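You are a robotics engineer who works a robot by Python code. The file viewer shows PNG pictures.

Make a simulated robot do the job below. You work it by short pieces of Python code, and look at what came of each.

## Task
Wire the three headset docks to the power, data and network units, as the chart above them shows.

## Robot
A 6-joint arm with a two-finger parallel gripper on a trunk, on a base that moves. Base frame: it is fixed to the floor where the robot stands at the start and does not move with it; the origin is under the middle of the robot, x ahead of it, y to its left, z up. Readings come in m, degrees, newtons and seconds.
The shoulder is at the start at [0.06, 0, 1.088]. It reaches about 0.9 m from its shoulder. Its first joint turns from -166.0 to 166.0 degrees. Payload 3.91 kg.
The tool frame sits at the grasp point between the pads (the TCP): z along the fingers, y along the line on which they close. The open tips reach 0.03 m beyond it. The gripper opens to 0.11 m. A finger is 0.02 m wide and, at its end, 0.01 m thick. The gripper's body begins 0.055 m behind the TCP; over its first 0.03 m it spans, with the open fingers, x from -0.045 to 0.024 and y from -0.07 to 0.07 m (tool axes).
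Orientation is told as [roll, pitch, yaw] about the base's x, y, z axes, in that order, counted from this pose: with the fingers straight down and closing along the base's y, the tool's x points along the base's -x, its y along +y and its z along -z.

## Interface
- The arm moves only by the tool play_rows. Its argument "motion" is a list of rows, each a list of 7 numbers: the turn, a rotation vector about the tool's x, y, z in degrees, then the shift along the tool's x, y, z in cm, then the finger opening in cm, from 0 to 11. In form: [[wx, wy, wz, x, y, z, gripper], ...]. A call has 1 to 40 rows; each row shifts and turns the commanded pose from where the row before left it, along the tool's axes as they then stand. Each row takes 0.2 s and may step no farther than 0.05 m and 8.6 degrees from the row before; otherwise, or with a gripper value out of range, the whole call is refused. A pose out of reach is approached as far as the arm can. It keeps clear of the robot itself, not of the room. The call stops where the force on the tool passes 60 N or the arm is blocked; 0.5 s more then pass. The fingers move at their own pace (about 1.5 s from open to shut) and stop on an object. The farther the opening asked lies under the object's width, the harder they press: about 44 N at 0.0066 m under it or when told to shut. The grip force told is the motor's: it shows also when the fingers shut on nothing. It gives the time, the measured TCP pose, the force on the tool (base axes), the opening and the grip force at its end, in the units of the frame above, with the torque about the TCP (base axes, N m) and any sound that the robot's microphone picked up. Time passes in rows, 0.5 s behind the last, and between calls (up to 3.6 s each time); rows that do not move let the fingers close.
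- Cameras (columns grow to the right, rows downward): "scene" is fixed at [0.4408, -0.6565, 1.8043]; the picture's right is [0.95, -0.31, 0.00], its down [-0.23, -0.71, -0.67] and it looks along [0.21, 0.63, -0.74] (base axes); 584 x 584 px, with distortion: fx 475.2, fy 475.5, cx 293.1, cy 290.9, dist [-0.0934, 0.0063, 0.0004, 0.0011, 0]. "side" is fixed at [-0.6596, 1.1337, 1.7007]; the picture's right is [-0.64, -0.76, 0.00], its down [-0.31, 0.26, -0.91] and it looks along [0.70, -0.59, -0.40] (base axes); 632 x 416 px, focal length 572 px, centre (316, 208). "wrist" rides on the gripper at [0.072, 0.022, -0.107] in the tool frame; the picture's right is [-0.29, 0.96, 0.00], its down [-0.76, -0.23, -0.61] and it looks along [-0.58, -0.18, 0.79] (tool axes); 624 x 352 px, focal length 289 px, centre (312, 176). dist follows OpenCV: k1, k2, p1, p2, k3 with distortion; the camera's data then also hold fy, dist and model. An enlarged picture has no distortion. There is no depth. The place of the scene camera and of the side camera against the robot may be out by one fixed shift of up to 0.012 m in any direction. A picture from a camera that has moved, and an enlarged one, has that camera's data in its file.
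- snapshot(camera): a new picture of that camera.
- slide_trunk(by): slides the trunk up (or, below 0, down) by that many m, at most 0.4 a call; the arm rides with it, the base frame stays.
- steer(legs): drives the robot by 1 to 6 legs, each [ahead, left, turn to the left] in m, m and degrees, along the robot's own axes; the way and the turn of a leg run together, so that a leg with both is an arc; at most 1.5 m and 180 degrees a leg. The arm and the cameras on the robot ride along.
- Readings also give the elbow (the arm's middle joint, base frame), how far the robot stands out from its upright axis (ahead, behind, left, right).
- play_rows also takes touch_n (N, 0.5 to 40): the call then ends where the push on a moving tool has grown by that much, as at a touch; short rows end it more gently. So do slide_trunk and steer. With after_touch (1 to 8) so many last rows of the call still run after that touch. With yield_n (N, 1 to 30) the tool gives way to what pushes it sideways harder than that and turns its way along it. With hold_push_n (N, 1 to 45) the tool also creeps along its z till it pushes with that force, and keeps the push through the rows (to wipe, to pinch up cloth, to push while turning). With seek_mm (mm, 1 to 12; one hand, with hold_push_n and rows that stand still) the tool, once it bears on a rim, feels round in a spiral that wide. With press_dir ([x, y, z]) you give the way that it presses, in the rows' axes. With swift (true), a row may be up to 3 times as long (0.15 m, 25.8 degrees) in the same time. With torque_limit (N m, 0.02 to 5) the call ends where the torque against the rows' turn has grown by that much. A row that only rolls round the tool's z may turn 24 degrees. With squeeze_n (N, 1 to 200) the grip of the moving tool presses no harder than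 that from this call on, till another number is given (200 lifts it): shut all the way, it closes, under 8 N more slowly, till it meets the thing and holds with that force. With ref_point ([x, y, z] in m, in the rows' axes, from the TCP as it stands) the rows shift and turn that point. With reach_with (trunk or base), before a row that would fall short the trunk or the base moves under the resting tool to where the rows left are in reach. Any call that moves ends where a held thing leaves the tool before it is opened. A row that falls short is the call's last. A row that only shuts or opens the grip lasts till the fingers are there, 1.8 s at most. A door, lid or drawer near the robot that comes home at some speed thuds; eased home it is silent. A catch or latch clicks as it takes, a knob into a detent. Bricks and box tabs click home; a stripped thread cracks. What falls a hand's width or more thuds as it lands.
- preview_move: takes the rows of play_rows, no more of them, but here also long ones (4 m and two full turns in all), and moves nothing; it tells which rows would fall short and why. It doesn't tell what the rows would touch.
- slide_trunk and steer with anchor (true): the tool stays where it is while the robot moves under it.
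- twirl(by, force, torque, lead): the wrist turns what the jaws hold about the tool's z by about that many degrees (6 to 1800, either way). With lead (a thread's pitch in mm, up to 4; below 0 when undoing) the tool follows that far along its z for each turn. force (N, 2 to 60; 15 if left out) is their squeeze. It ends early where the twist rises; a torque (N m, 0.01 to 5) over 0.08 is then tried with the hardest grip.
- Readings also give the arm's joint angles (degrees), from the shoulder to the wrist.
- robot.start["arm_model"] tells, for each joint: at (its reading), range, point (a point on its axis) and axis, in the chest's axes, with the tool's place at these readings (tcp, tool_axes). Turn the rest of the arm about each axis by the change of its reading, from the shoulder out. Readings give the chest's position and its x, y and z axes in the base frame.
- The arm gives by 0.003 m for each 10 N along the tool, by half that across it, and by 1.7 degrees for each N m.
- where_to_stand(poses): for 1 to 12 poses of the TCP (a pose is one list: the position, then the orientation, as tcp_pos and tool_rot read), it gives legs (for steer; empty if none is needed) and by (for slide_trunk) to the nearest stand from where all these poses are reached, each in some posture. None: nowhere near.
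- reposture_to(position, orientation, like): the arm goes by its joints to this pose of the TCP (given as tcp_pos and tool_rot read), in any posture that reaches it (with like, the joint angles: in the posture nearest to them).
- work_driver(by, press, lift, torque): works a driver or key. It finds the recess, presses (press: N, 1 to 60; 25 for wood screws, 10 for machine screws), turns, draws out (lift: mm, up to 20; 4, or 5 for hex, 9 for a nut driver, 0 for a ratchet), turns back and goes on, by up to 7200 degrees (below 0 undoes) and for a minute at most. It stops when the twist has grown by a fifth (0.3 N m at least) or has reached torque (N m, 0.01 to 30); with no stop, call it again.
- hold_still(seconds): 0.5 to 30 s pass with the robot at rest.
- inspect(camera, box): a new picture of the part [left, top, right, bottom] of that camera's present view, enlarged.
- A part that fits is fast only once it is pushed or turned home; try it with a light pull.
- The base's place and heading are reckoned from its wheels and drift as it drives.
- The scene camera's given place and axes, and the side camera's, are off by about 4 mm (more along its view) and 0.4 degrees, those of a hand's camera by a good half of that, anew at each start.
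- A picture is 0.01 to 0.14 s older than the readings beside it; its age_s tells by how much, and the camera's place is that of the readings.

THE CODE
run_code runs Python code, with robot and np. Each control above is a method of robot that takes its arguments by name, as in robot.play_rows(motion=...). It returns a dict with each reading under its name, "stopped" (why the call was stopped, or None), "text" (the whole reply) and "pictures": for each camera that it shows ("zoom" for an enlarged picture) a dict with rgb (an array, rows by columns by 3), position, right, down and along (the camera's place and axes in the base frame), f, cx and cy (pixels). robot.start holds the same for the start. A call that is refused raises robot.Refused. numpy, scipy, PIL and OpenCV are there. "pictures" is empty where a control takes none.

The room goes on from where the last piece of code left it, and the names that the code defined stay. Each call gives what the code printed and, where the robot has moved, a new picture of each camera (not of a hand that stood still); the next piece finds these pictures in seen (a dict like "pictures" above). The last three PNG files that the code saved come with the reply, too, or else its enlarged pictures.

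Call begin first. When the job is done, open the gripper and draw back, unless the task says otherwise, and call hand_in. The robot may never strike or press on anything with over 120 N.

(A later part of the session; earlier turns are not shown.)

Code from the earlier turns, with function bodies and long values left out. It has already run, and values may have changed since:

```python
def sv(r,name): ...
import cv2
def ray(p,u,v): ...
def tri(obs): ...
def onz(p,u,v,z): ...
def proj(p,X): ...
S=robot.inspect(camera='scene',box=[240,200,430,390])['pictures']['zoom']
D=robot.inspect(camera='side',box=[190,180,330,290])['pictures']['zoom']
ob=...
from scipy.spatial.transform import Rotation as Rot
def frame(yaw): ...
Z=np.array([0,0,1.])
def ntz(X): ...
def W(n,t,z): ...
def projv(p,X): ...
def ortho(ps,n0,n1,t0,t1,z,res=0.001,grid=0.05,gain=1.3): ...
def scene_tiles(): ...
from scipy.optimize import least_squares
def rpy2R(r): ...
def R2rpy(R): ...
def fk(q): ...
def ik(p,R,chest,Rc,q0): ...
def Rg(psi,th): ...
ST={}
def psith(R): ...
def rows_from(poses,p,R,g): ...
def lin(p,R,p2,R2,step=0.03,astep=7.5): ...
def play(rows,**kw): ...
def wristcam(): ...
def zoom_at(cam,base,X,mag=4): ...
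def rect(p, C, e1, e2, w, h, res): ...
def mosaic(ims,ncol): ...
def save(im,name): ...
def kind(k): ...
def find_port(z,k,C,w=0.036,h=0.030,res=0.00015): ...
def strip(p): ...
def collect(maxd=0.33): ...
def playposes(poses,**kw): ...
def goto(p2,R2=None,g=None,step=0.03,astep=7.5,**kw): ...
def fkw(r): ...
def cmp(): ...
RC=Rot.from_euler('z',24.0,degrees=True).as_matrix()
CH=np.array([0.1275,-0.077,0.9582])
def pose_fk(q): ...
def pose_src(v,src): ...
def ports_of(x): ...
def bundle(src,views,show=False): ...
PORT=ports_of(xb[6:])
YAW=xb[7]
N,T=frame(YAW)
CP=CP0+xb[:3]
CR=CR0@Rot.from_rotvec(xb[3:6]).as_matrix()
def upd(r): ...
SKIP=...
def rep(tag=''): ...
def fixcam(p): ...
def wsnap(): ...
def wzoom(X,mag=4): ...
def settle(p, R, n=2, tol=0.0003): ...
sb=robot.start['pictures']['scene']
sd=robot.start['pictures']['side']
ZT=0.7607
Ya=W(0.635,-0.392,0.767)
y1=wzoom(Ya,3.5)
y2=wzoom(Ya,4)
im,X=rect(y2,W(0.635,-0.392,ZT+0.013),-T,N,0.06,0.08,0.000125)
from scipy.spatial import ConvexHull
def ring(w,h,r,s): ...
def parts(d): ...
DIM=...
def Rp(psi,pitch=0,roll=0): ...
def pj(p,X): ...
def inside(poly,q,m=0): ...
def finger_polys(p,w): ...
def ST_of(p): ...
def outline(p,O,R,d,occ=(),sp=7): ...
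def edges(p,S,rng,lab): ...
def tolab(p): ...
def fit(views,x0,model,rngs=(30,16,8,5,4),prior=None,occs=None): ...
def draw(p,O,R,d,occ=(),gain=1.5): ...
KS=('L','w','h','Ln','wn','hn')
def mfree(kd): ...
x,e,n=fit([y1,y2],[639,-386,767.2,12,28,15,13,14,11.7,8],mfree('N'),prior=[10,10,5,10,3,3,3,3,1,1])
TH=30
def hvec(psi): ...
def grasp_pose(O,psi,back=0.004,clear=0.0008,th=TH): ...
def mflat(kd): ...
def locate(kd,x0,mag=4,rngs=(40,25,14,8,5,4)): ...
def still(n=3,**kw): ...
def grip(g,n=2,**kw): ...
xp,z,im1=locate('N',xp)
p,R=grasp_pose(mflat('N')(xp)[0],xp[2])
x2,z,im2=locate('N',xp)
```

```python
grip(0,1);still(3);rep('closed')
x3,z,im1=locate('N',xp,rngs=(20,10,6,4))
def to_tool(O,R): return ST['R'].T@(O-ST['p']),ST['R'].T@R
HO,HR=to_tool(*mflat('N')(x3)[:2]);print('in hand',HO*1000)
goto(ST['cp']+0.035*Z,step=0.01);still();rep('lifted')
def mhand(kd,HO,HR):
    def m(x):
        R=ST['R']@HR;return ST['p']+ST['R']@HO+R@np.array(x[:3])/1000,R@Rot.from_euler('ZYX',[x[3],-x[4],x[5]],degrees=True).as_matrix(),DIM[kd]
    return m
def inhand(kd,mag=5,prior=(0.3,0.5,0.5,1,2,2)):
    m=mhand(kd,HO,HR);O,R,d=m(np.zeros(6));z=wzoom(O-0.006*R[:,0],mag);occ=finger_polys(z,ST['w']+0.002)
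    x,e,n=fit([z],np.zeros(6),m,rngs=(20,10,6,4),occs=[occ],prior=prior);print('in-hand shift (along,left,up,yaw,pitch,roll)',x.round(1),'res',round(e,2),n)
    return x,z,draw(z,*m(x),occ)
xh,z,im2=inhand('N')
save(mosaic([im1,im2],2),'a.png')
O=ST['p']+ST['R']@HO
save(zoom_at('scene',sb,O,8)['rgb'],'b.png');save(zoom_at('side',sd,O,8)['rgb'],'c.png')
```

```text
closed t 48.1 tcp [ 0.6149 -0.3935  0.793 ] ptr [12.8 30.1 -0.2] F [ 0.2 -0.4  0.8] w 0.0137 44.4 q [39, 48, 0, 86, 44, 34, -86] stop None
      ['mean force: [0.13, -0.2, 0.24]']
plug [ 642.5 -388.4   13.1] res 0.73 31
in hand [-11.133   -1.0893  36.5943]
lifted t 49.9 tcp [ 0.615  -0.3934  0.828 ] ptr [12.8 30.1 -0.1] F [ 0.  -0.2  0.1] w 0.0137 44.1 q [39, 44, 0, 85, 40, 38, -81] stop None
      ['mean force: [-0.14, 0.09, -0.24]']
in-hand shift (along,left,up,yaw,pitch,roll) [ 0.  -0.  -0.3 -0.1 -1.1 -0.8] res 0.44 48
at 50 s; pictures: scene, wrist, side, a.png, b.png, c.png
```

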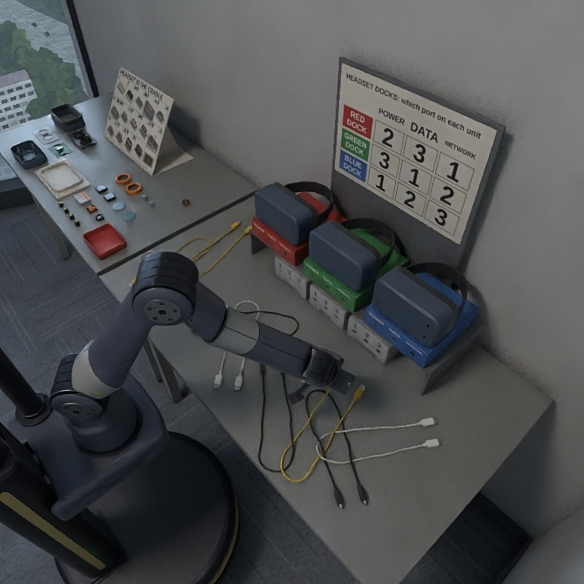

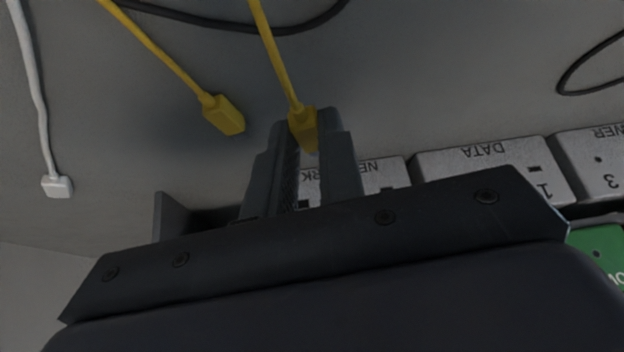

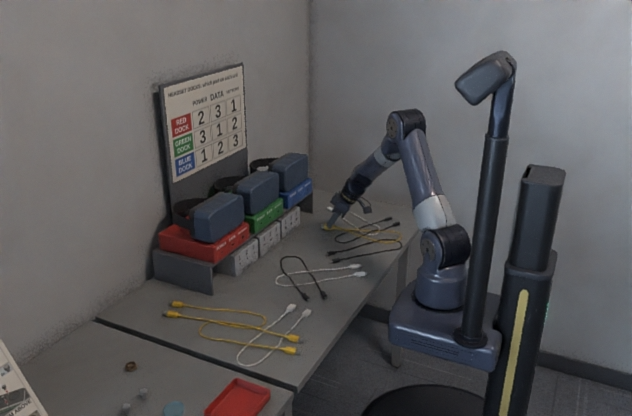

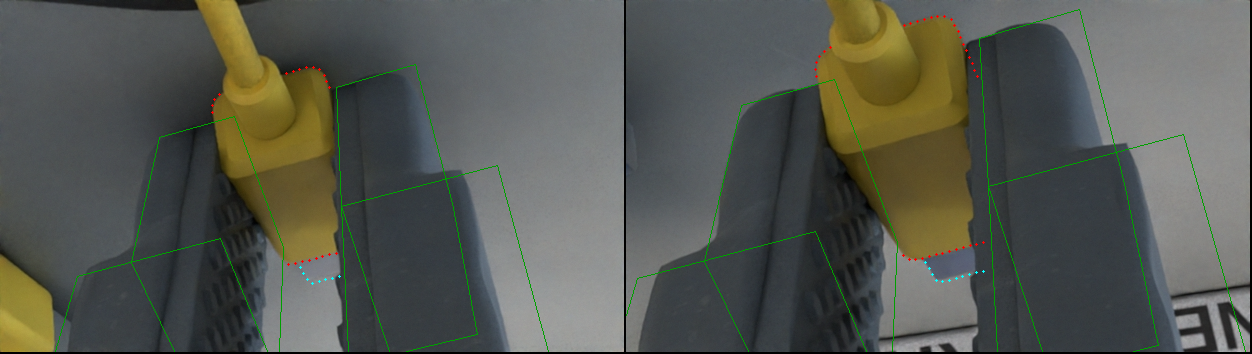

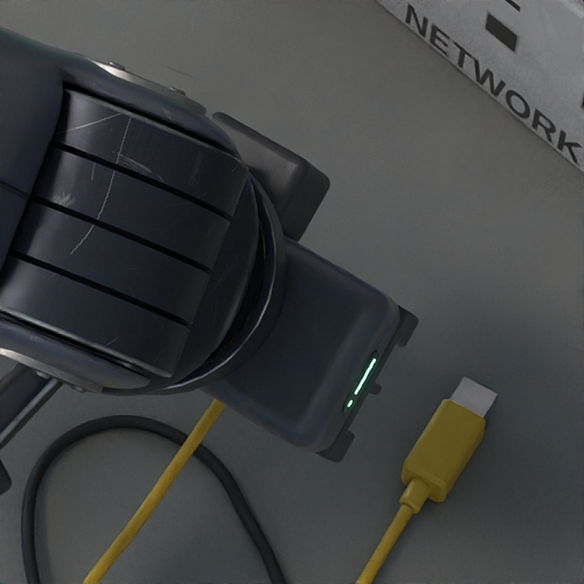

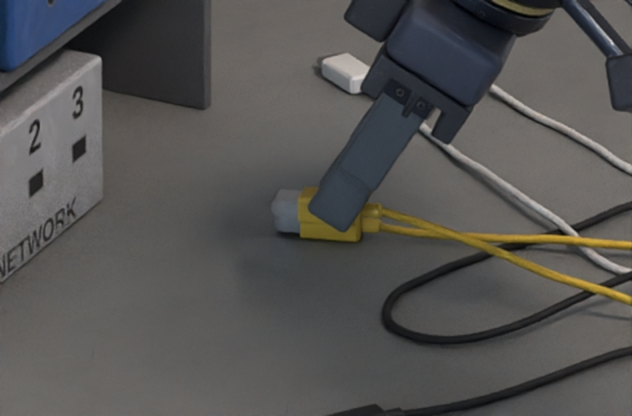

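```python
PS={'P':(6.6,6.6),'D':(13.3,5.6),'N':(13.3,9.3)}
def tool_for(O,R):
    Rt=R@HR.T;return O-Rt@HO,Rt
def plug_now(): return ST['p']+ST['R']@HO,ST['R']@HR
def port_outline(k,C=None):
    C=PORT[k] if C is None else C;w,h=np.array(PS[kind(k)])/2000
    if kind(k)=='P': a=np.linspace(0,2*np.pi,24,endpoint=False);return C+np.outer(np.cos(a)*w,T)+np.outer(np.sin(a)*h,Z),np.outer(np.cos(a),T)+np.outer(np.sin(a),Z)
    P=[];Nn=[]
    for s in np.linspace(-0.85,0.85,9):
        for sg in (1,-1): P.append(C+s*w*T+sg*h*Z);Nn.append(sg*Z)
    for s in np.linspace(-0.7,0.7,6):
        for sg in (1,-1): P.append(C+sg*w*T+s*h*Z);Nn.append(sg*T)
    return np.array(P),np.array(Nn)
def port_fit(z,k,occ):
    g=cv2.GaussianBlur(z['rgb'].max(2).astype(np.float32),(0,0),1);d=np.zeros(2)
    for rng in (0.0022,0.001,0.0006):
        P,Nn=port_outline(k,PORT[k]+d[0]*T+d[1]*Z);ss=np.linspace(-rng,rng,45);A=[];b=[]
        for p_,n_ in zip(P,Nn):
            q=pj(z,p_+ss[:,None]*n_)
            if any(inside(o,q[j],2) for o in occ for j in (0,22,44)): continue
            v=cv2.remap(g,q[None,:,0].astype(np.float32),q[None,:,1].astype(np.float32),cv2.INTER_LINEAR)[0];gr=np.gradient(v);j=gr.argmax()
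            if gr[j]*len(ss)/(2*rng*1000)>25 and 0<j<44: A.append([n_@T,n_@Z]);b.append(ss[j])
        if len(A)<4: return None,0
        A=np.array(A);b=np.array(b);s=least_squares(lambda x:np.r_[(A@x-b*1000),x*0.05],[0,0],loss='cauchy',f_scale=0.2);d+=s.x/1000
    return d,(np.abs(A).sum(0)).round(0)
def check_port(k,mag=5):
    O,R=plug_now();z=wzoom((PORT[k]+O)/2,mag);occ=finger_polys(z,ST['w']-0.001);po=outline(z,O,R,DIM[kind(k)])[1]
    d,n=port_fit(z,k,occ+po);im=draw(z,O,R,DIM[kind(k)])
    for q in pj(z,port_outline(k)[0]): cv2.circle(im,tuple(np.round(q).astype(int).tolist()),1,(255,0,255),-1)
    print('port',k,'seen minus model (left,up) mm',None if d is None else (d*1000).round(2),n,'plug-port',(ntz(O-PORT[k])*1000).round(1))
    return d,im
k='N3'
p,R=tool_for(PORT[k]-0.05*N,Rp(0));goto(p,R,step=0.02)
p,R=tool_for(PORT[k]-0.035*N,Rp(0));goto(p,R,step=0.01);still();settle(p,R);still();rep()
d,im1=check_port(k)
p,R=tool_for(PORT[k]-0.018*N,Rp(0));goto(p,R,step=0.005);still();rep()
d,im2=check_port(k)
save(mosaic([im1,im2],2),'a.png')
save(zoom_at('side',sd,PORT[k],10)['rgb'],'c.png')
```

```text
t 54.5 tcp [ 0.7007 -0.4009  0.8238] ptr [-0.4 30.1 -0.2] F [-0.1  0.5  1.5] w 0.0137 44.0 q [32, 51, 0, 72, 28, 34, -51] stop None
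      ['mean force: [-0.21, 0.05, -0.13]']
port N3 seen minus model (left,up) mm None 0 plug-port [-35.8   0.   -0.3]
 t 56.3 tcp [ 0.7179 -0.4005  0.8242] ptr [-0.3 30.  -0.3] F [ 0.2 -0.3  0. ] w 0.0137 43.9 q [31, 53, 0, 68, 26, 35, -48] stop None
      ['mean force: [0.04, -0.02, -0.18]']
port N3 seen minus model (left,up) mm [ 0.05 -0.07] [2. 3.] plug-port [-18.6   0.4   0.1]
at 56 s; pictures: scene, wrist, side, a.png, c.png
```

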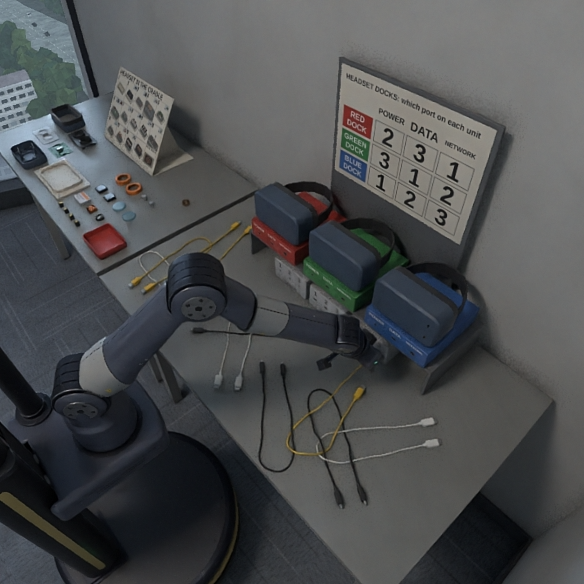

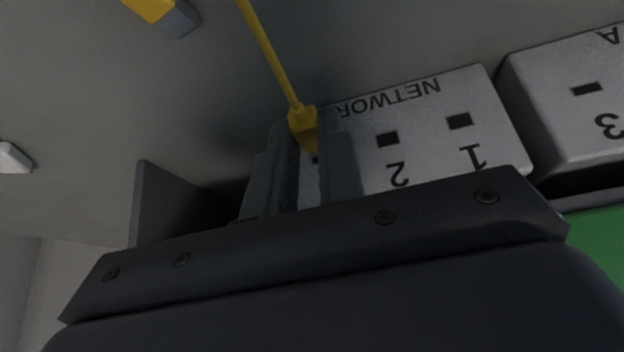

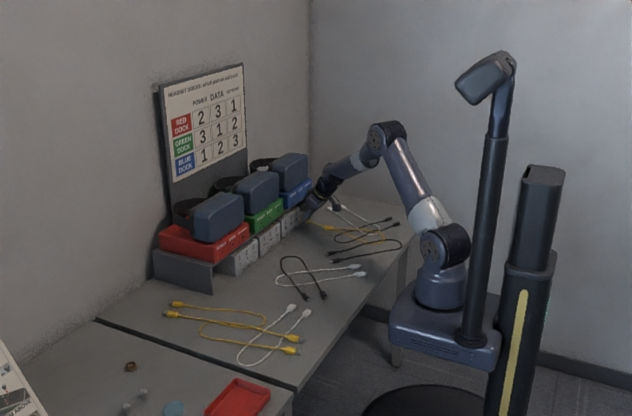

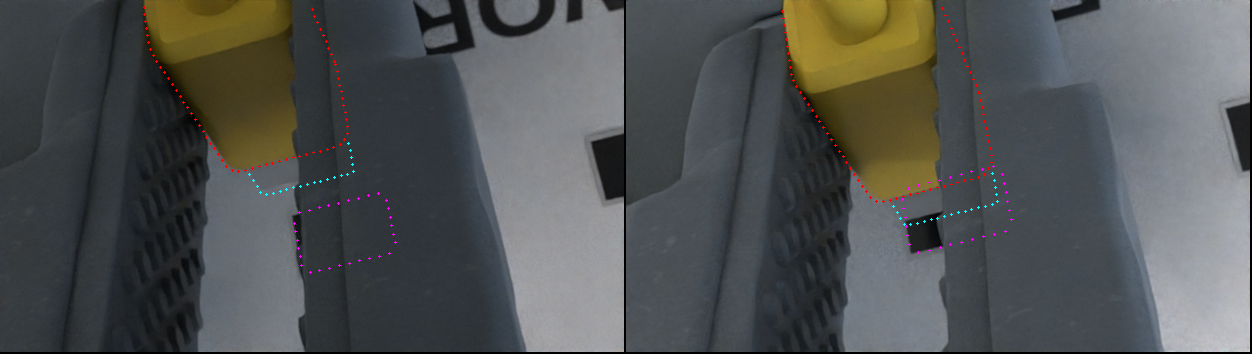

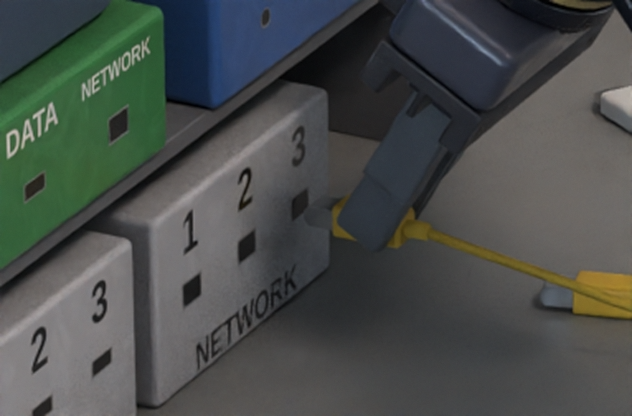

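```python
def prel(k,tag=''):
    O,R=plug_now();r=ST['r'];ex=[l for l in r['text'].split('\n') if not l.split(':')[0] in SKIP]
    print(tag,'plug-port mm',(ntz(O-PORT[k])*1000).round(1),'F',ntz(np.array(r['force'])).round(1),'M',ntz(np.array(r['moment'])).round(2),'w',r['gripper_width'],[e[:90] for e in ex])
    return ntz(O-PORT[k])*1000
goto(ST['cp']+0.020*N-0.0003*T,step=0.001,touch_n=8);prel(k,'push')
still(4);prel(k,'rest')
d,im2=check_port(k);save(im2,'a.png')
save(zoom_at('side',sd,PORT[k],10)['rgb'],'c.png')
```

```text
RESYNC stopped in row 19: the force on the tool changed by as much as was asked; the commanded pose now lies on the row's line, as far along as the tool got [-0.0069  0.0004  0.0006]
push plug-port mm [-5.1  0.   0.5] F [-2.8 -1.2  1.9] M [-0.02 -0.01 -0.03] w 0.0137 ['stopped in row 19: the force on the tool changed by as much as was asked; the commanded po']
rest plug-port mm [-5.1  0.   0.5] F [-3.  -0.6  2.8] M [-0.06  0.02 -0.02] w 0.0137 ['mean force: [-2.4, -1.5, 1.76]']
port N3 seen minus model (left,up) mm None 0 plug-port [-5.1  0.   0.5]
at 61 s; pictures: scene, wrist, side, a.png, c.png
```

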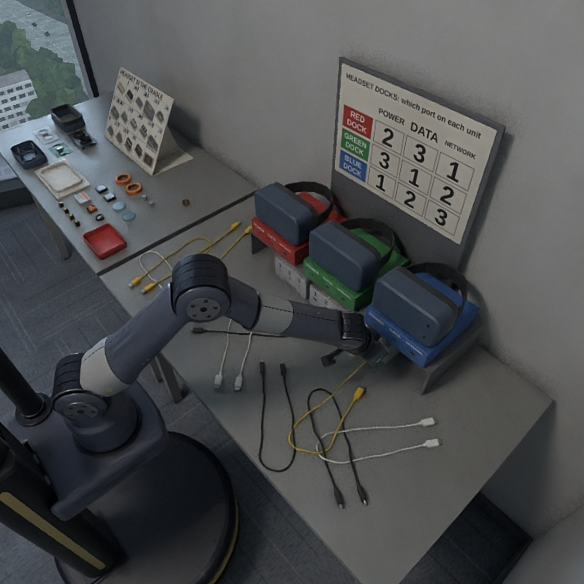

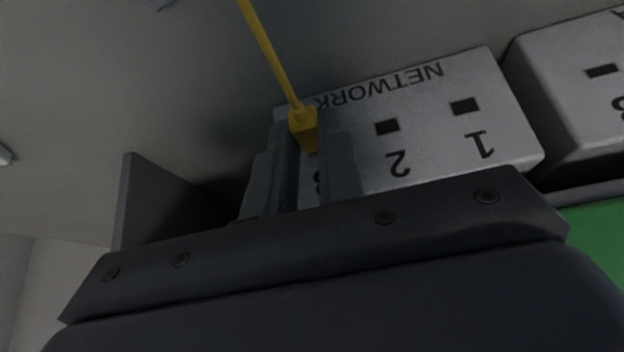

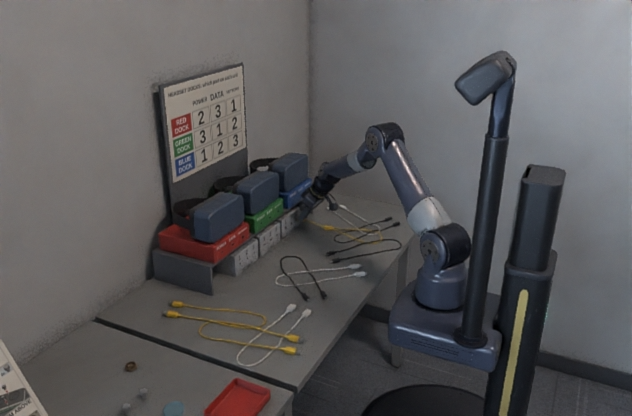

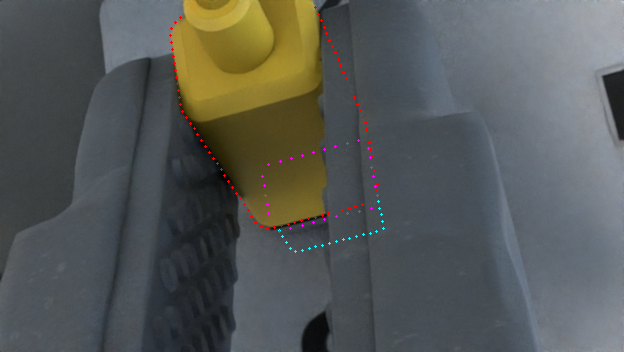

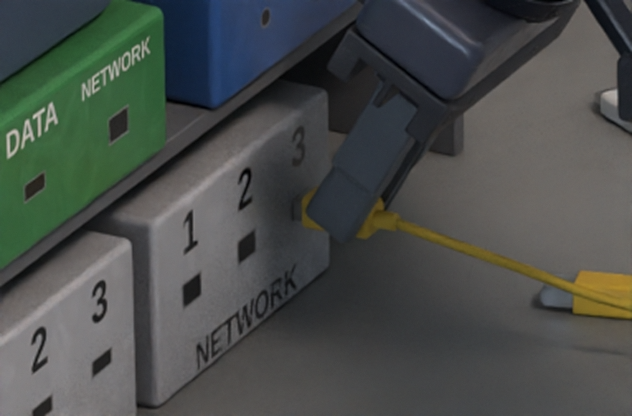

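```python
goto(ST['cp']+0.0004*Z-0.0003*T)
for i in range(9):
    playposes([(ST['cp']+0.001*N,ST['cR'])]*3);e=prel(k,str(i))
    F=ntz(np.array(ST['r']['force']))
    if F[0]<-24 or 'click' in ST['r']['text']: break
d,im2=check_port(k);save(im2,'a.png')
save(zoom_at('side',sd,PORT[k],10)['rgb'],'c.png')
```

```text
0 plug-port mm [-5.1  0.   0.5] F [-2.7 -0.8  1.2] M [-0.    0.02 -0.04] w 0.0137 ['mean force: [-1.95, -1.63, 1.46]']
1 plug-port mm [-5.3 -0.1 -0.1] F [-5.3 -0.6  2.3] M [-0.01  0.08 -0.05] w 0.0137 ['mean force: [-5.13, -2.35, 2.12]']
2 plug-port mm [-4.3  0.1  0.9] F [-8.3 -1.2  1.5] M [-0.01  0.13 -0.01] w 0.0137 ['mean force: [-7.64, -3.84, 2.32]']
3 plug-port mm [-4.   0.3 -0.4] F [-10.1   0.4   2. ] M [-0.02  0.12  0.01] w 0.0137 ['mean force: [-9.89, -3.85, 2.07]']
4 plug-port mm [-2.1 -0.2  0.4] F [-8.3 -0.8  2.3] M [-0.01  0.13 -0.05] w 0.0137 ['mean force: [-7.83, -3.78, 1.94]']
5 plug-port mm [-0.7 -0.7  0.5] F [-7.9  0.1  1.8] M [0.02 0.1  0.01] w 0.0137 ['mean force: [-7.95, -2.97, 1.98]', 'heard: snap']
6 plug-port mm [ 0.2 -0.2  1.1] F [-8.3 -0.4  2.4] M [-0.03  0.11  0.  ] w 0.0137 ['mean force: [-7.75, -3.1, 1.7]']
7 plug-port mm [-0.4  0.1 -0.4] F [-8.1 -1.   2.1] M [ 0.    0.16 -0.01] w 0.0137 ['mean force: [-8.64, -4.03, 2.21]']
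8 plug-port mm [ 0.2 -0.8 -0.1] F [-13.3   0.    2.8] M [-0.    0.17 -0.01] w 0.0137 ['mean force: [-12.01, -4.98, 3.0]']
port N3 seen minus model (left,up) mm None 0 plug-port [ 0.2 -0.8 -0.1]
at 68 s; pictures: scene, wrist, side, a.png, c.png
```

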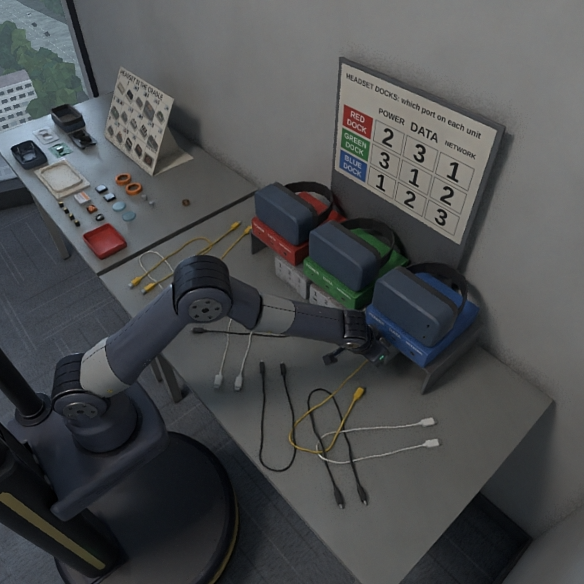

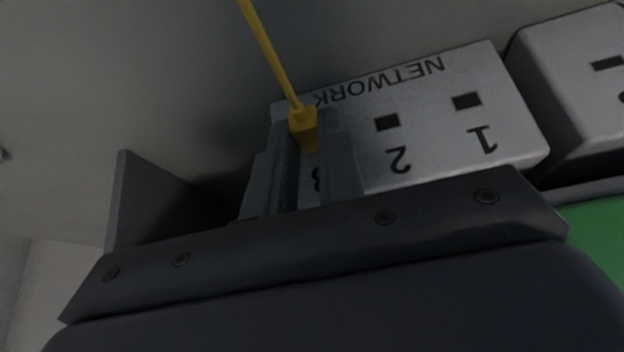

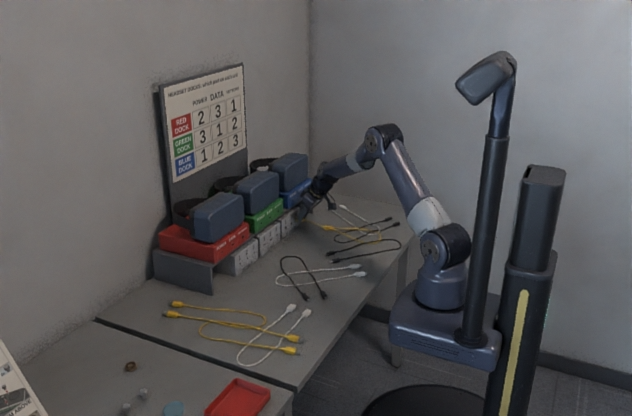

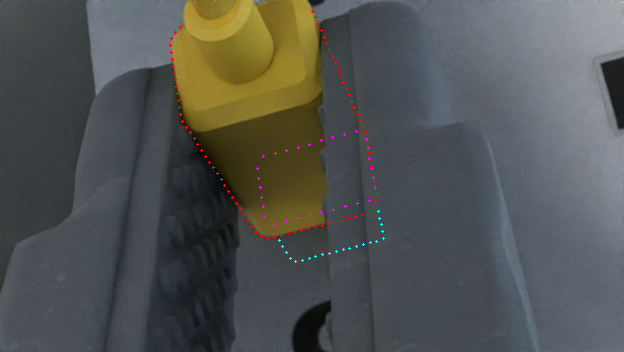

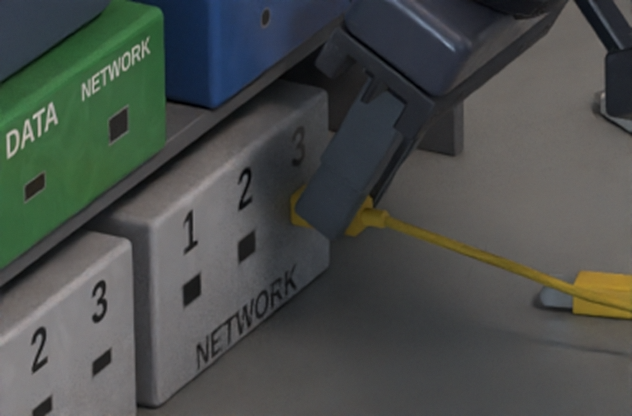

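```python
playposes([(ST['cp']-0.0048*N,ST['cR'])]*4);prel(k,'pull')
playposes([(ST['cp']+0.0014*N,ST['cR'])]*3);prel(k,'neutral')
grip(2.4,3);rep()
ST['cp']=ST['p'].copy();ST['cR']=ST['R'].copy()
goto(ST['cp']-0.03*ST['cR'][:,2],step=0.01);goto(ST['cp']-0.03*N+0.02*Z,g=4);still();rep()
z=wzoom(PORT[k]-0.015*N,4);save(draw(z,PORT[k],Rp(0),DIM['N']),'a.png')
save(zoom_at('side',sd,PORT[k],10)['rgb'],'c.png')
```

```text
pull plug-port mm [-0.8 -1.1  0.8] F [-1.1  1.4  1.1] M [ 0.03 -0.03  0.03] w 0.0137 ['mean force: [-1.96, -0.29, 1.56]']
neutral plug-port mm [-0.1 -0.2  1.2] F [-2.6  1.1  0.1] M [0.04 0.02 0.  ] w 0.0137 ['mean force: [-2.4, 0.22, 0.28]']
 t 70.6 tcp [ 0.7375 -0.4021  0.8245] ptr [-0.3 30.  -0. ] F [ 1.  -0.5  0.2] w 0.0236 0.1 q [30, 56, 0, 63, 24, 37, -46] stop None
      ['mean force: [-0.53, -0.03, -0.18]']
 t 73.1 tcp [ 0.6916 -0.4011  0.8691] ptr [-0.3 29.9  0. ] F [-0.8  0.4 -0.1] w 0.0396 0.0 q [33, 46, 0, 72, 25, 38, -48] stop None
      ['mean force: [-0.06, -0.32, -0.12]']
at 73 s; pictures: scene, wrist, side, a.png, c.png
```

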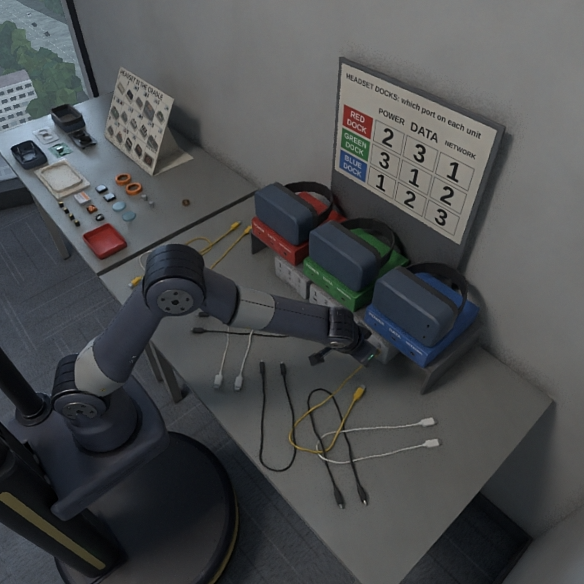

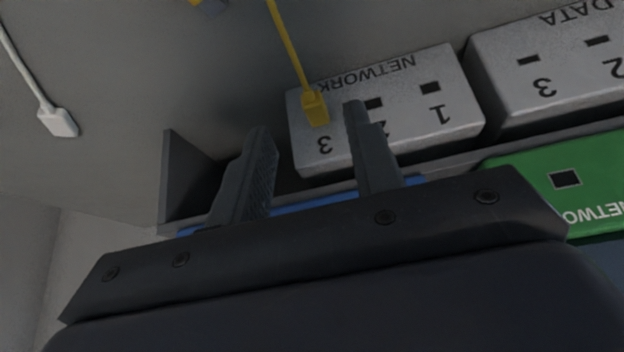

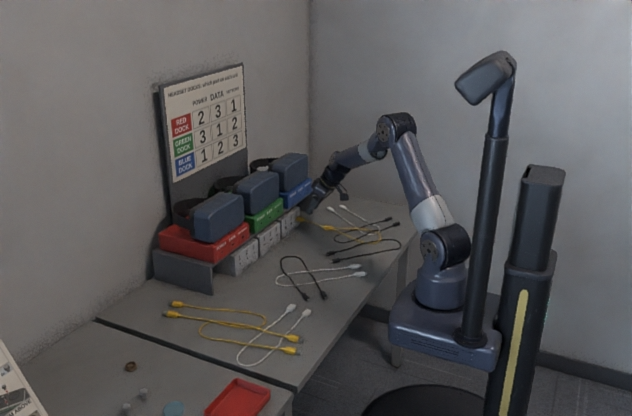

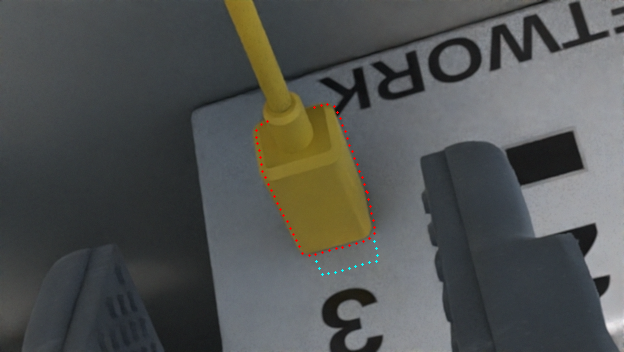

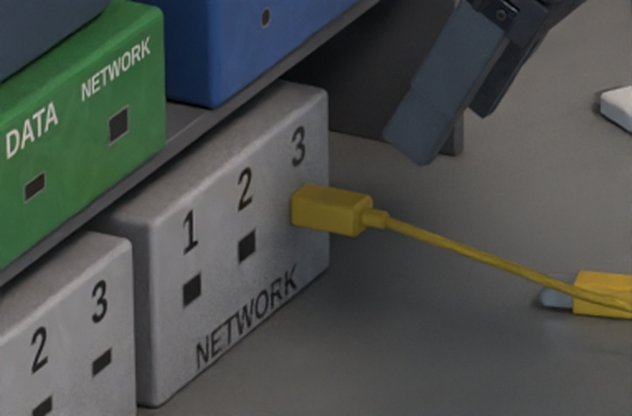

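```python
def camfit(p,idx,extra=()):
    def mk(x):
        q=dict(p);Rw=Rot.from_rotvec(x[3:]).as_matrix();q['position']=p['position']+x[:3]
        for a in('right','down','along'): q[a]=Rw@p[a]
        return q
    f=lambda x:np.r_[np.concatenate([pj(mk(x),PORT[k])+0.5-np.array(ob[k][idx]) for k in PORT]),x[:3]/0.008,x[3:]/0.007]
    s=least_squares(f,np.zeros(6));print(s.x,s.fun[:-6].std());return {a:mk(s.x)[a] for a in('position','right','down','along')}
FIX={'scene':camfit(S,0),'side':camfit(D,1)}
BASE={'scene':{**sb,**FIX['scene']},'side':{**sd,**FIX['side']}}
def fzoom(cam,X,mag=6): return {**zoom_at(cam,BASE[cam],X,mag),**FIX[cam]}
def smap(name='a.png',res=0.001):
    tl=[{**robot.inspect(camera='scene',box=b)['pictures']['zoom'],**FIX['scene']} for b in ([70,160,570,584],[90,180,300,390],[170,250,380,460],[240,330,470,560])]
    im=ortho(tl,0.3,0.92,-0.82,0.4,ZT+0.006,res);save(im,name);return im
SH=CH+RC@np.array([0.06,0,0])
def azim(p): d=ntz(p-SH);return np.degrees(np.arctan2(d[1],d[0]))
def unwrap(psi,p):
    a=azim(p-0.1*hvec(psi));return a+(psi-a+180)%360-180
def cur_psi():
    ps,th,_=psith(ST['cR']);a=azim(ST['cp']-0.2*ST['cR'][:,2]);rel=-(ST['q'][6]+ST['q'][4]*np.cos(np.radians(ST['q'][5])))
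    return ps+360*np.round((a+rel-ps)/360),th
def path(wps,step=0.03,astep=7):
    # waypoints (tcp, psi, tilt); psi is taken as given, so the way round is chosen
    p=ST['cp'];ps,th=cur_psi();o=[]
    for p2,ps2,th2 in wps:
        k=int(max(1,np.ceil(np.linalg.norm(p2-p)/step),np.ceil(np.hypot(ps2-ps,th2-th)/astep)))
        o+=[(p+(p2-p)*i/k,Rg(ps+(ps2-ps)*i/k,th+(th2-th)*i/k)) for i in range(1,k+1)];p,ps,th=p2,ps2,th2
    return o
def feasible(poses,every=3):
    q=ST['q'].copy();ok=True;m=99
    for i in list(range(0,len(poses),every))+[len(poses)-1]:
        q2,e=ik(*poses[i],CH,RC,q);m=min(m,abs(q2[5]))
        if e>0.05 or abs(q2-q).max()>60: print('  infeasible at',i,ntz(poses[i][0]),q2.round(0),round(e,2));ok=False
        q=q2
    if m<8: print('  near wrist singularity',m)
    return ok
def travel(wps,g=None,step=0.03,astep=7,**kw):
    if g is not None: ST['g']=g
    po=path(wps,step,astep)
    if not feasible(po): raise RuntimeError('path infeasible')
    return playposes(po,**kw)
travel([(W(0.62,-0.38,0.97),0,20),(W(0.42,0.0,1.1),0,0)]);rep()
smap();
```

```text
[ 0.0003  0.0007 -0.0113  0.0038 -0.0004  0.0009] 1.205439659944407
[-0.004   0.0006 -0.003  -0.0031  0.0021 -0.001 ] 0.6347566127750718
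 t 78.3 tcp [0.4221 0.0012 1.0976] ptr [-0.1 -0.  -0.2] F [-1.3 -0.8  0.1] w 0.0396 0.2 q [-24, -1, 0, 89, 0, 92, 24] stop None
at 78 s; pictures: scene, wrist, side, a.png
```

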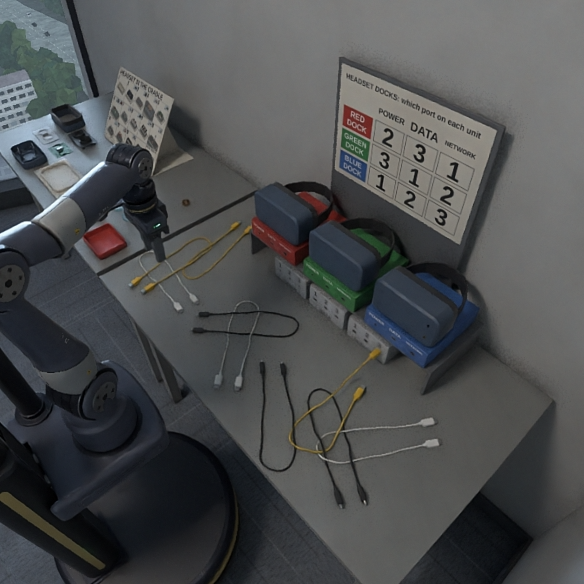

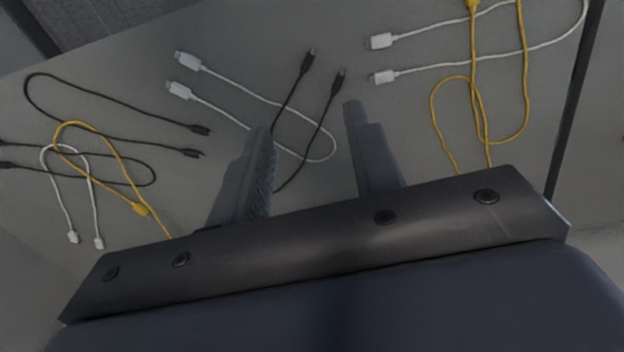

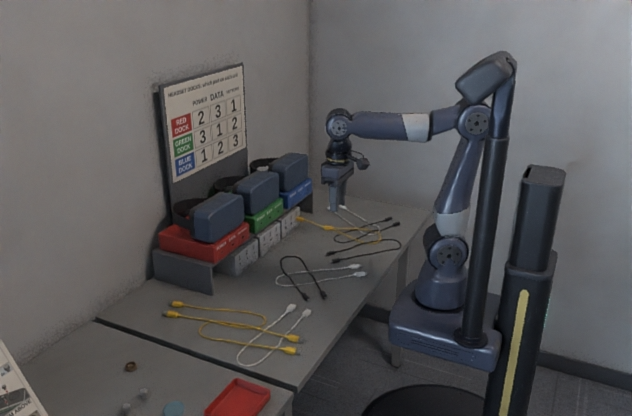

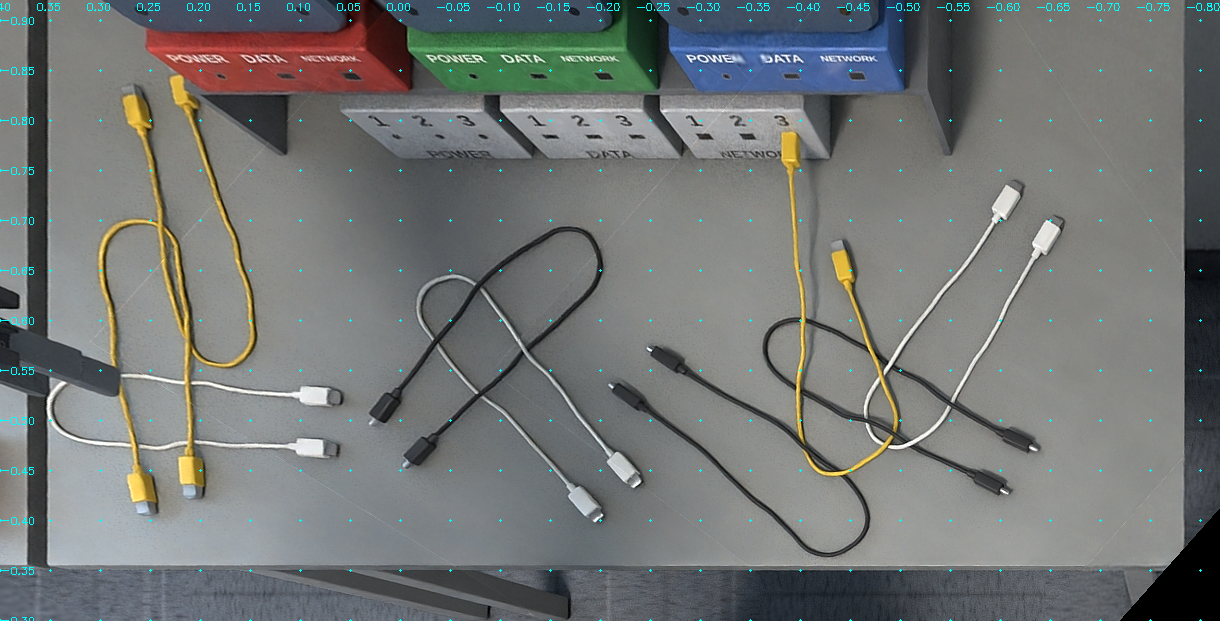

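```python
ims=[np.clip(fzoom('scene',W(n,t,ZT),m)['rgb']*1.4,0,255).astype(np.uint8) for n,t,m in [(0.52,-0.47,6),(0.58,-0.08,6)]]
save(mosaic(ims,2),'a.png')
save(np.clip(fzoom('side',W(0.6,0.22,ZT),4)['rgb']*1.4,0,255).astype(np.uint8),'b.png')
```

```text
at 78 s; pictures: a.png, b.png
```

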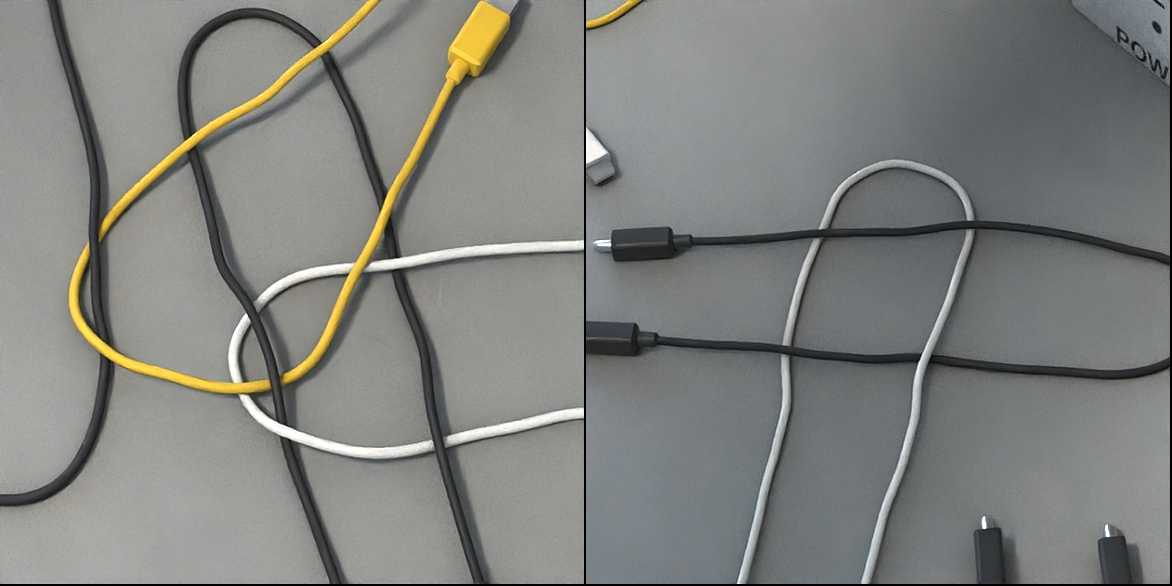

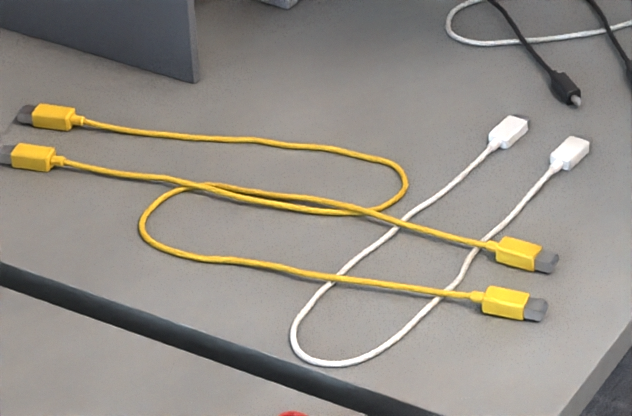

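```python
Kb=W(0.538,-0.224,0.767);Wb=W(0.447,-0.226,0.766)
def view(X,psi,th,up=0.075,back=0.01,mag=4.5):
    p=X+up*Z-back*hvec(psi);ps=unwrap(psi,p)
    travel([(p,ps,th)],g=9);still();return wzoom(X,mag)
travel([(W(0.52,-0.2,0.92),0,10)])
k1=view(Kb,55,10);rep()
k2=view(Kb,-25,20,0.06);rep()
w1=view(Wb,-65,15,0.065);rep()
w2=view(Wb,-135,10);rep()
save(mosaic([np.clip(p['rgb']*1.5,0,255).astype(np.uint8) for p in (k1,k2,w1,w2)],2),'a.png')
```

```text
t 84.1 tcp [ 0.5327 -0.2316  0.8412] ptr [54.6  9.8 -0.2] F [ 1.  -0.3  0. ] w 0.09 0.1 q [21, 30, 0, 101, 13, 47, -84] stop None
      ['mean force: [-0.33, -0.12, 0.07]']
 t 87.7 tcp [ 0.5295 -0.2184  0.8265] ptr [-25.2  20.5   0. ] F [-0.1  0.3 -0.8] w 0.09 0.1 q [12, 26, 0, 114, -14, 20, 26] stop None
      ['mean force: [0.17, 0.14, -0.01]']
 t 89.9 tcp [ 0.4432 -0.2148  0.8302] ptr [-65.2  15.3   0.1] F [-0.4 -0.7  0.2] w 0.09 0.0 q [10, 20, 0, 122, -25, 32, 76] stop None
      ['mean force: [-0.01, 0.37, -0.03]']
 t 93.1 tcp [ 0.4544 -0.217   0.8395] ptr [-134.9   10.2    0.1] F [ 0.1  0.2 -1. ] w 0.09 0.1 q [12, 25, 0, 110, -11, 51, 131] stop None
      ['mean force: [0.21, 0.2, -0.15]']
at 93 s; pictures: scene, wrist, side, a.png
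```

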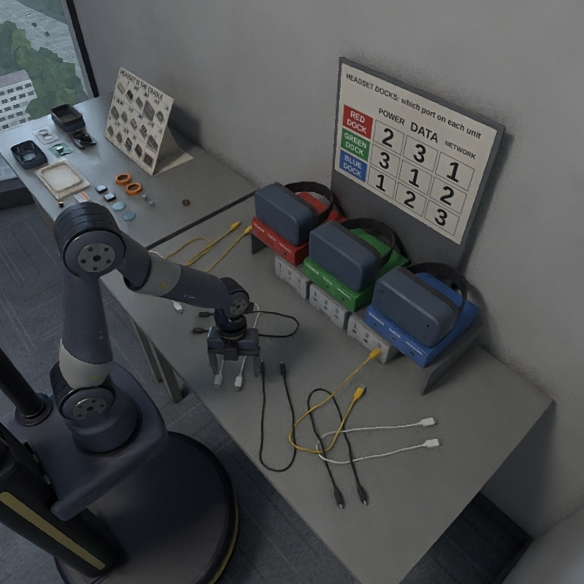

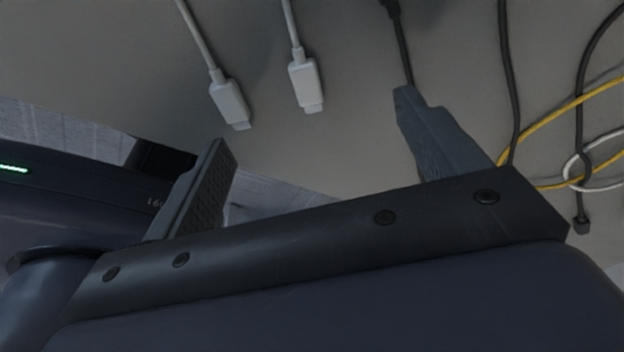

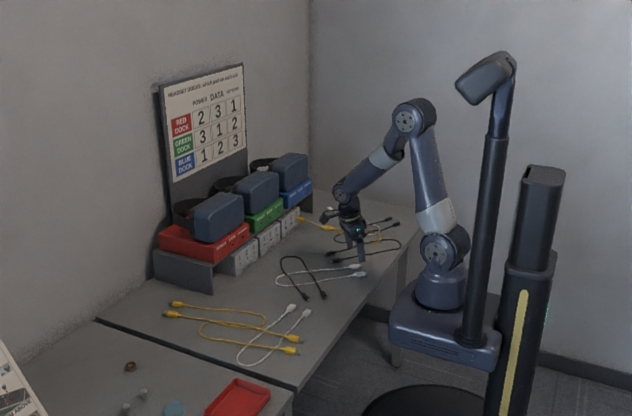

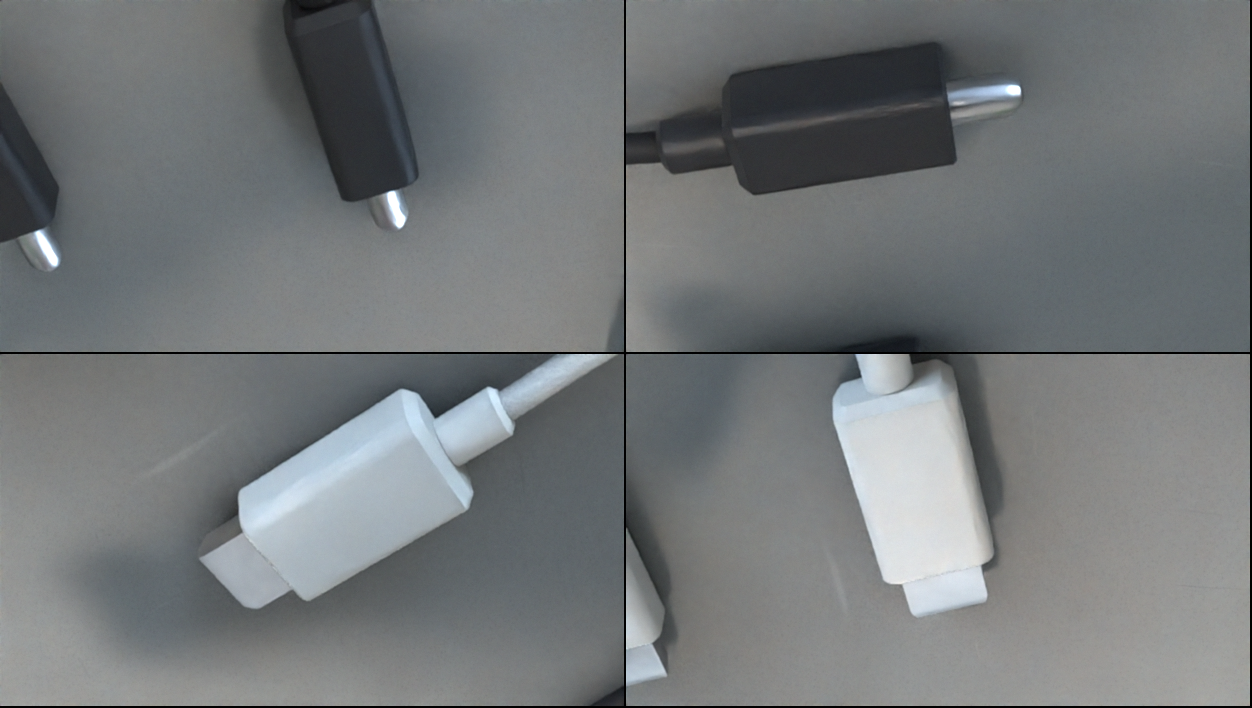

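```python
DIM['P'].update(r=2,w=11,h=11,L=26);ims=[]
Ok=onz(k1,380,193,0.771);Ok2=onz(k1,330,30,0.771);a=ntz(Ok-Ok2);print(ntz(Ok),np.degrees(np.arctan2(a[1],a[0])))
x,e,n=fit([k1,k2],[*(ntz(Ok)[:2]*1000),766.2,54,26,11,11,9.5,5.5,5.5],mfree('P'),prior=[10,10,5,10,3,3,3,3,1,1]);print(x,e,n);xk=x
ims+=[draw(p,*mfree('P')(x)) for p in (k1,k2)]
Ow=onz(w2,315,220,0.769);Ow2=onz(w2,270,55,0.769);a=ntz(Ow-Ow2);print(ntz(Ow),np.degrees(np.arctan2(a[1],a[0])))
DIM['D'].update(w=16,h=9,L=26)
x,e,n=fit([w1,w2],[*(ntz(Ow)[:2]*1000),765.2,np.degrees(np.arctan2(a[1],a[0])),26,16,9,10,12,4.5],mfree('D'),prior=[10,10,5,10,3,3,3,3,1,1]);print(x,e,n);xw=x
ims+=[draw(p,*mfree('D')(x)) for p in (w1,w2)]
save(mosaic(ims,2),'a.png')
```

```text
[ 0.5325 -0.2166  0.771 ] 54.74669813138419
[ 532.3401 -217.0381  763.3976   54.5838   28.2478   12.0757   11.8113    9.224     3.4876    3.9203] 0.4530174258091665 183
[ 0.4426 -0.2284  0.769 ] -138.414296544715
[ 441.7124 -228.9347  765.99   -138.3973   27.3764   16.6742    9.4083    6.4488   11.7727    4.923 ] 0.07167071310334024 192
at 93 s; pictures: a.png
```

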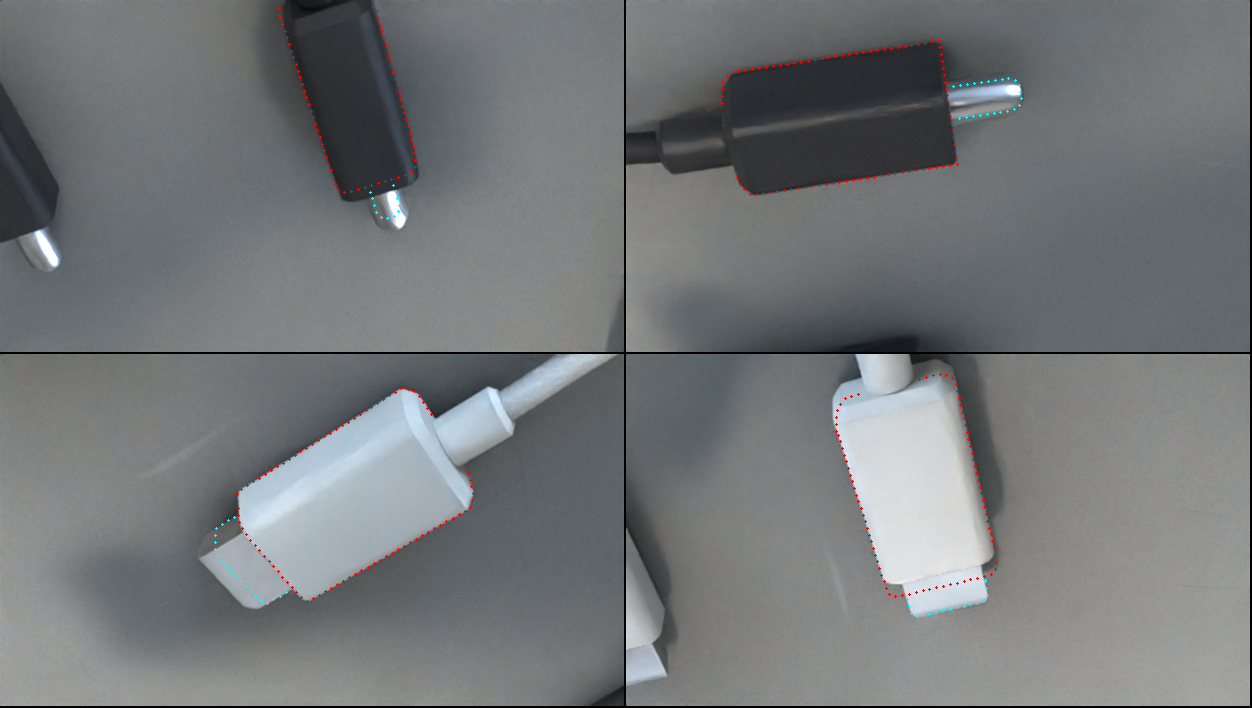

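```python
def msep(kd):
    def m(x):
        d=dict(DIM[kd]);d.update(dict(zip(KS,x[3:])));return W(x[0]/1000,x[1]/1000,ZT+d['h']/2000),Rp(x[2]),d
    return m
for p in (w1,w2):
    x,e,n=fit([p],[442.5,-228.5,-138.4,27.4,16.2,9.2,10,12,4.5],msep('D'),rngs=(20,12,8,5,4),prior=[10,10,10,1,1,0.7,2,.3,.3]);print(x.round(2),e,n)
for p in (k1,k2):
    x,e,n=fit([p],[532.5,-217,54.6,27.4,11.6,11.4,9.5,5.3,5.3],msep('P'),rngs=(25,12,8,5,4),prior=[10,10,10,1,1,0.7,2,.1,.1]);print(x.round(2),e,n)
Kb=W(0.528,-0.225,0.767);KV=[k1,k2]
for ps,th in [(-140,25),(-75,30),(0,30),(55,30),(130,25)]:
    KV.append(view(Kb,ps,th,0.06,0.02));rep()
```

```text
[ 441.78 -229.2  -138.29   27.38   16.46    9.81    8.99   12.08    4.47] 0.07896390171166341 123
[ 443.16 -227.58 -138.47   27.23   16.73    9.65    8.85   11.78    4.52] 0.34470650449322693 110
[ 532.13 -216.86   54.87   27.48   11.83   11.4     9.41    4.24    5.3 ] 0.07189797410150968 89
[ 530.2  -215.55   54.88   27.57   11.63   11.81    8.85    3.84    5.29] 0.2313640364679972 120
 t 95.1 tcp [ 0.5439 -0.2109  0.8259] ptr [-140.1   25.     0.3] F [ 0.4 -0.1  0.1] w 0.09 0.0 q [5, 42, 0, 87, -18, 70, 145] stop None
      ['mean force: [0.0, 0.07, -0.31]']
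 t 98.4 tcp [ 0.524  -0.2041  0.8258] ptr [-75.3  30.5   0. ] F [ 0.2 -0.2 -0.4] w 0.09 0.1 q [-2, 32, 0, 110, -47, 42, 115] stop None
      ['mean force: [0.06, -0.14, -0.03]']
  near wrist singularity 6.879900082645522
 t 101.7 tcp [ 0.5129 -0.2204  0.8264] ptr [-15.6  30.3  -0.3] F [-1.1  0.2  0.2] w 0.09 0.1 q [15, 24, 0, 123, -19, 2, 19] stop None
      ['mean force: [0.11, 0.08, 0.26]']
  infeasible at 0 [ 0.5091 -0.227   0.827 ] [  25.   25.    0.  122. -115.  -17.   89.] 0.0
Traceback (most recent call last):
  File "code27", line 12, in <module>
    KV.append(view(Kb,ps,th,0.06,0.02));rep()
              ~~~~^^^^^^^^^^^^^^^^^^^^
  File "code25", line 5, in view
    travel([(p,ps,th)],g=9);still();return wzoom(X,mag)
    ~~~~~~^^^^^^^^^^^^^^^^^
  File "code23", line 40, in travel
    if not feasible(po): raise RuntimeError('path infeasible')
                         ^^^^^^^^^^^^^^^^^^^^^^^^^^^^^^^^^^^^^
RuntimeError: path infeasible
at 102 s; pictures: scene, wrist, side, 251_zoom.png, 254_zoom.png, 257_zoom.png
```

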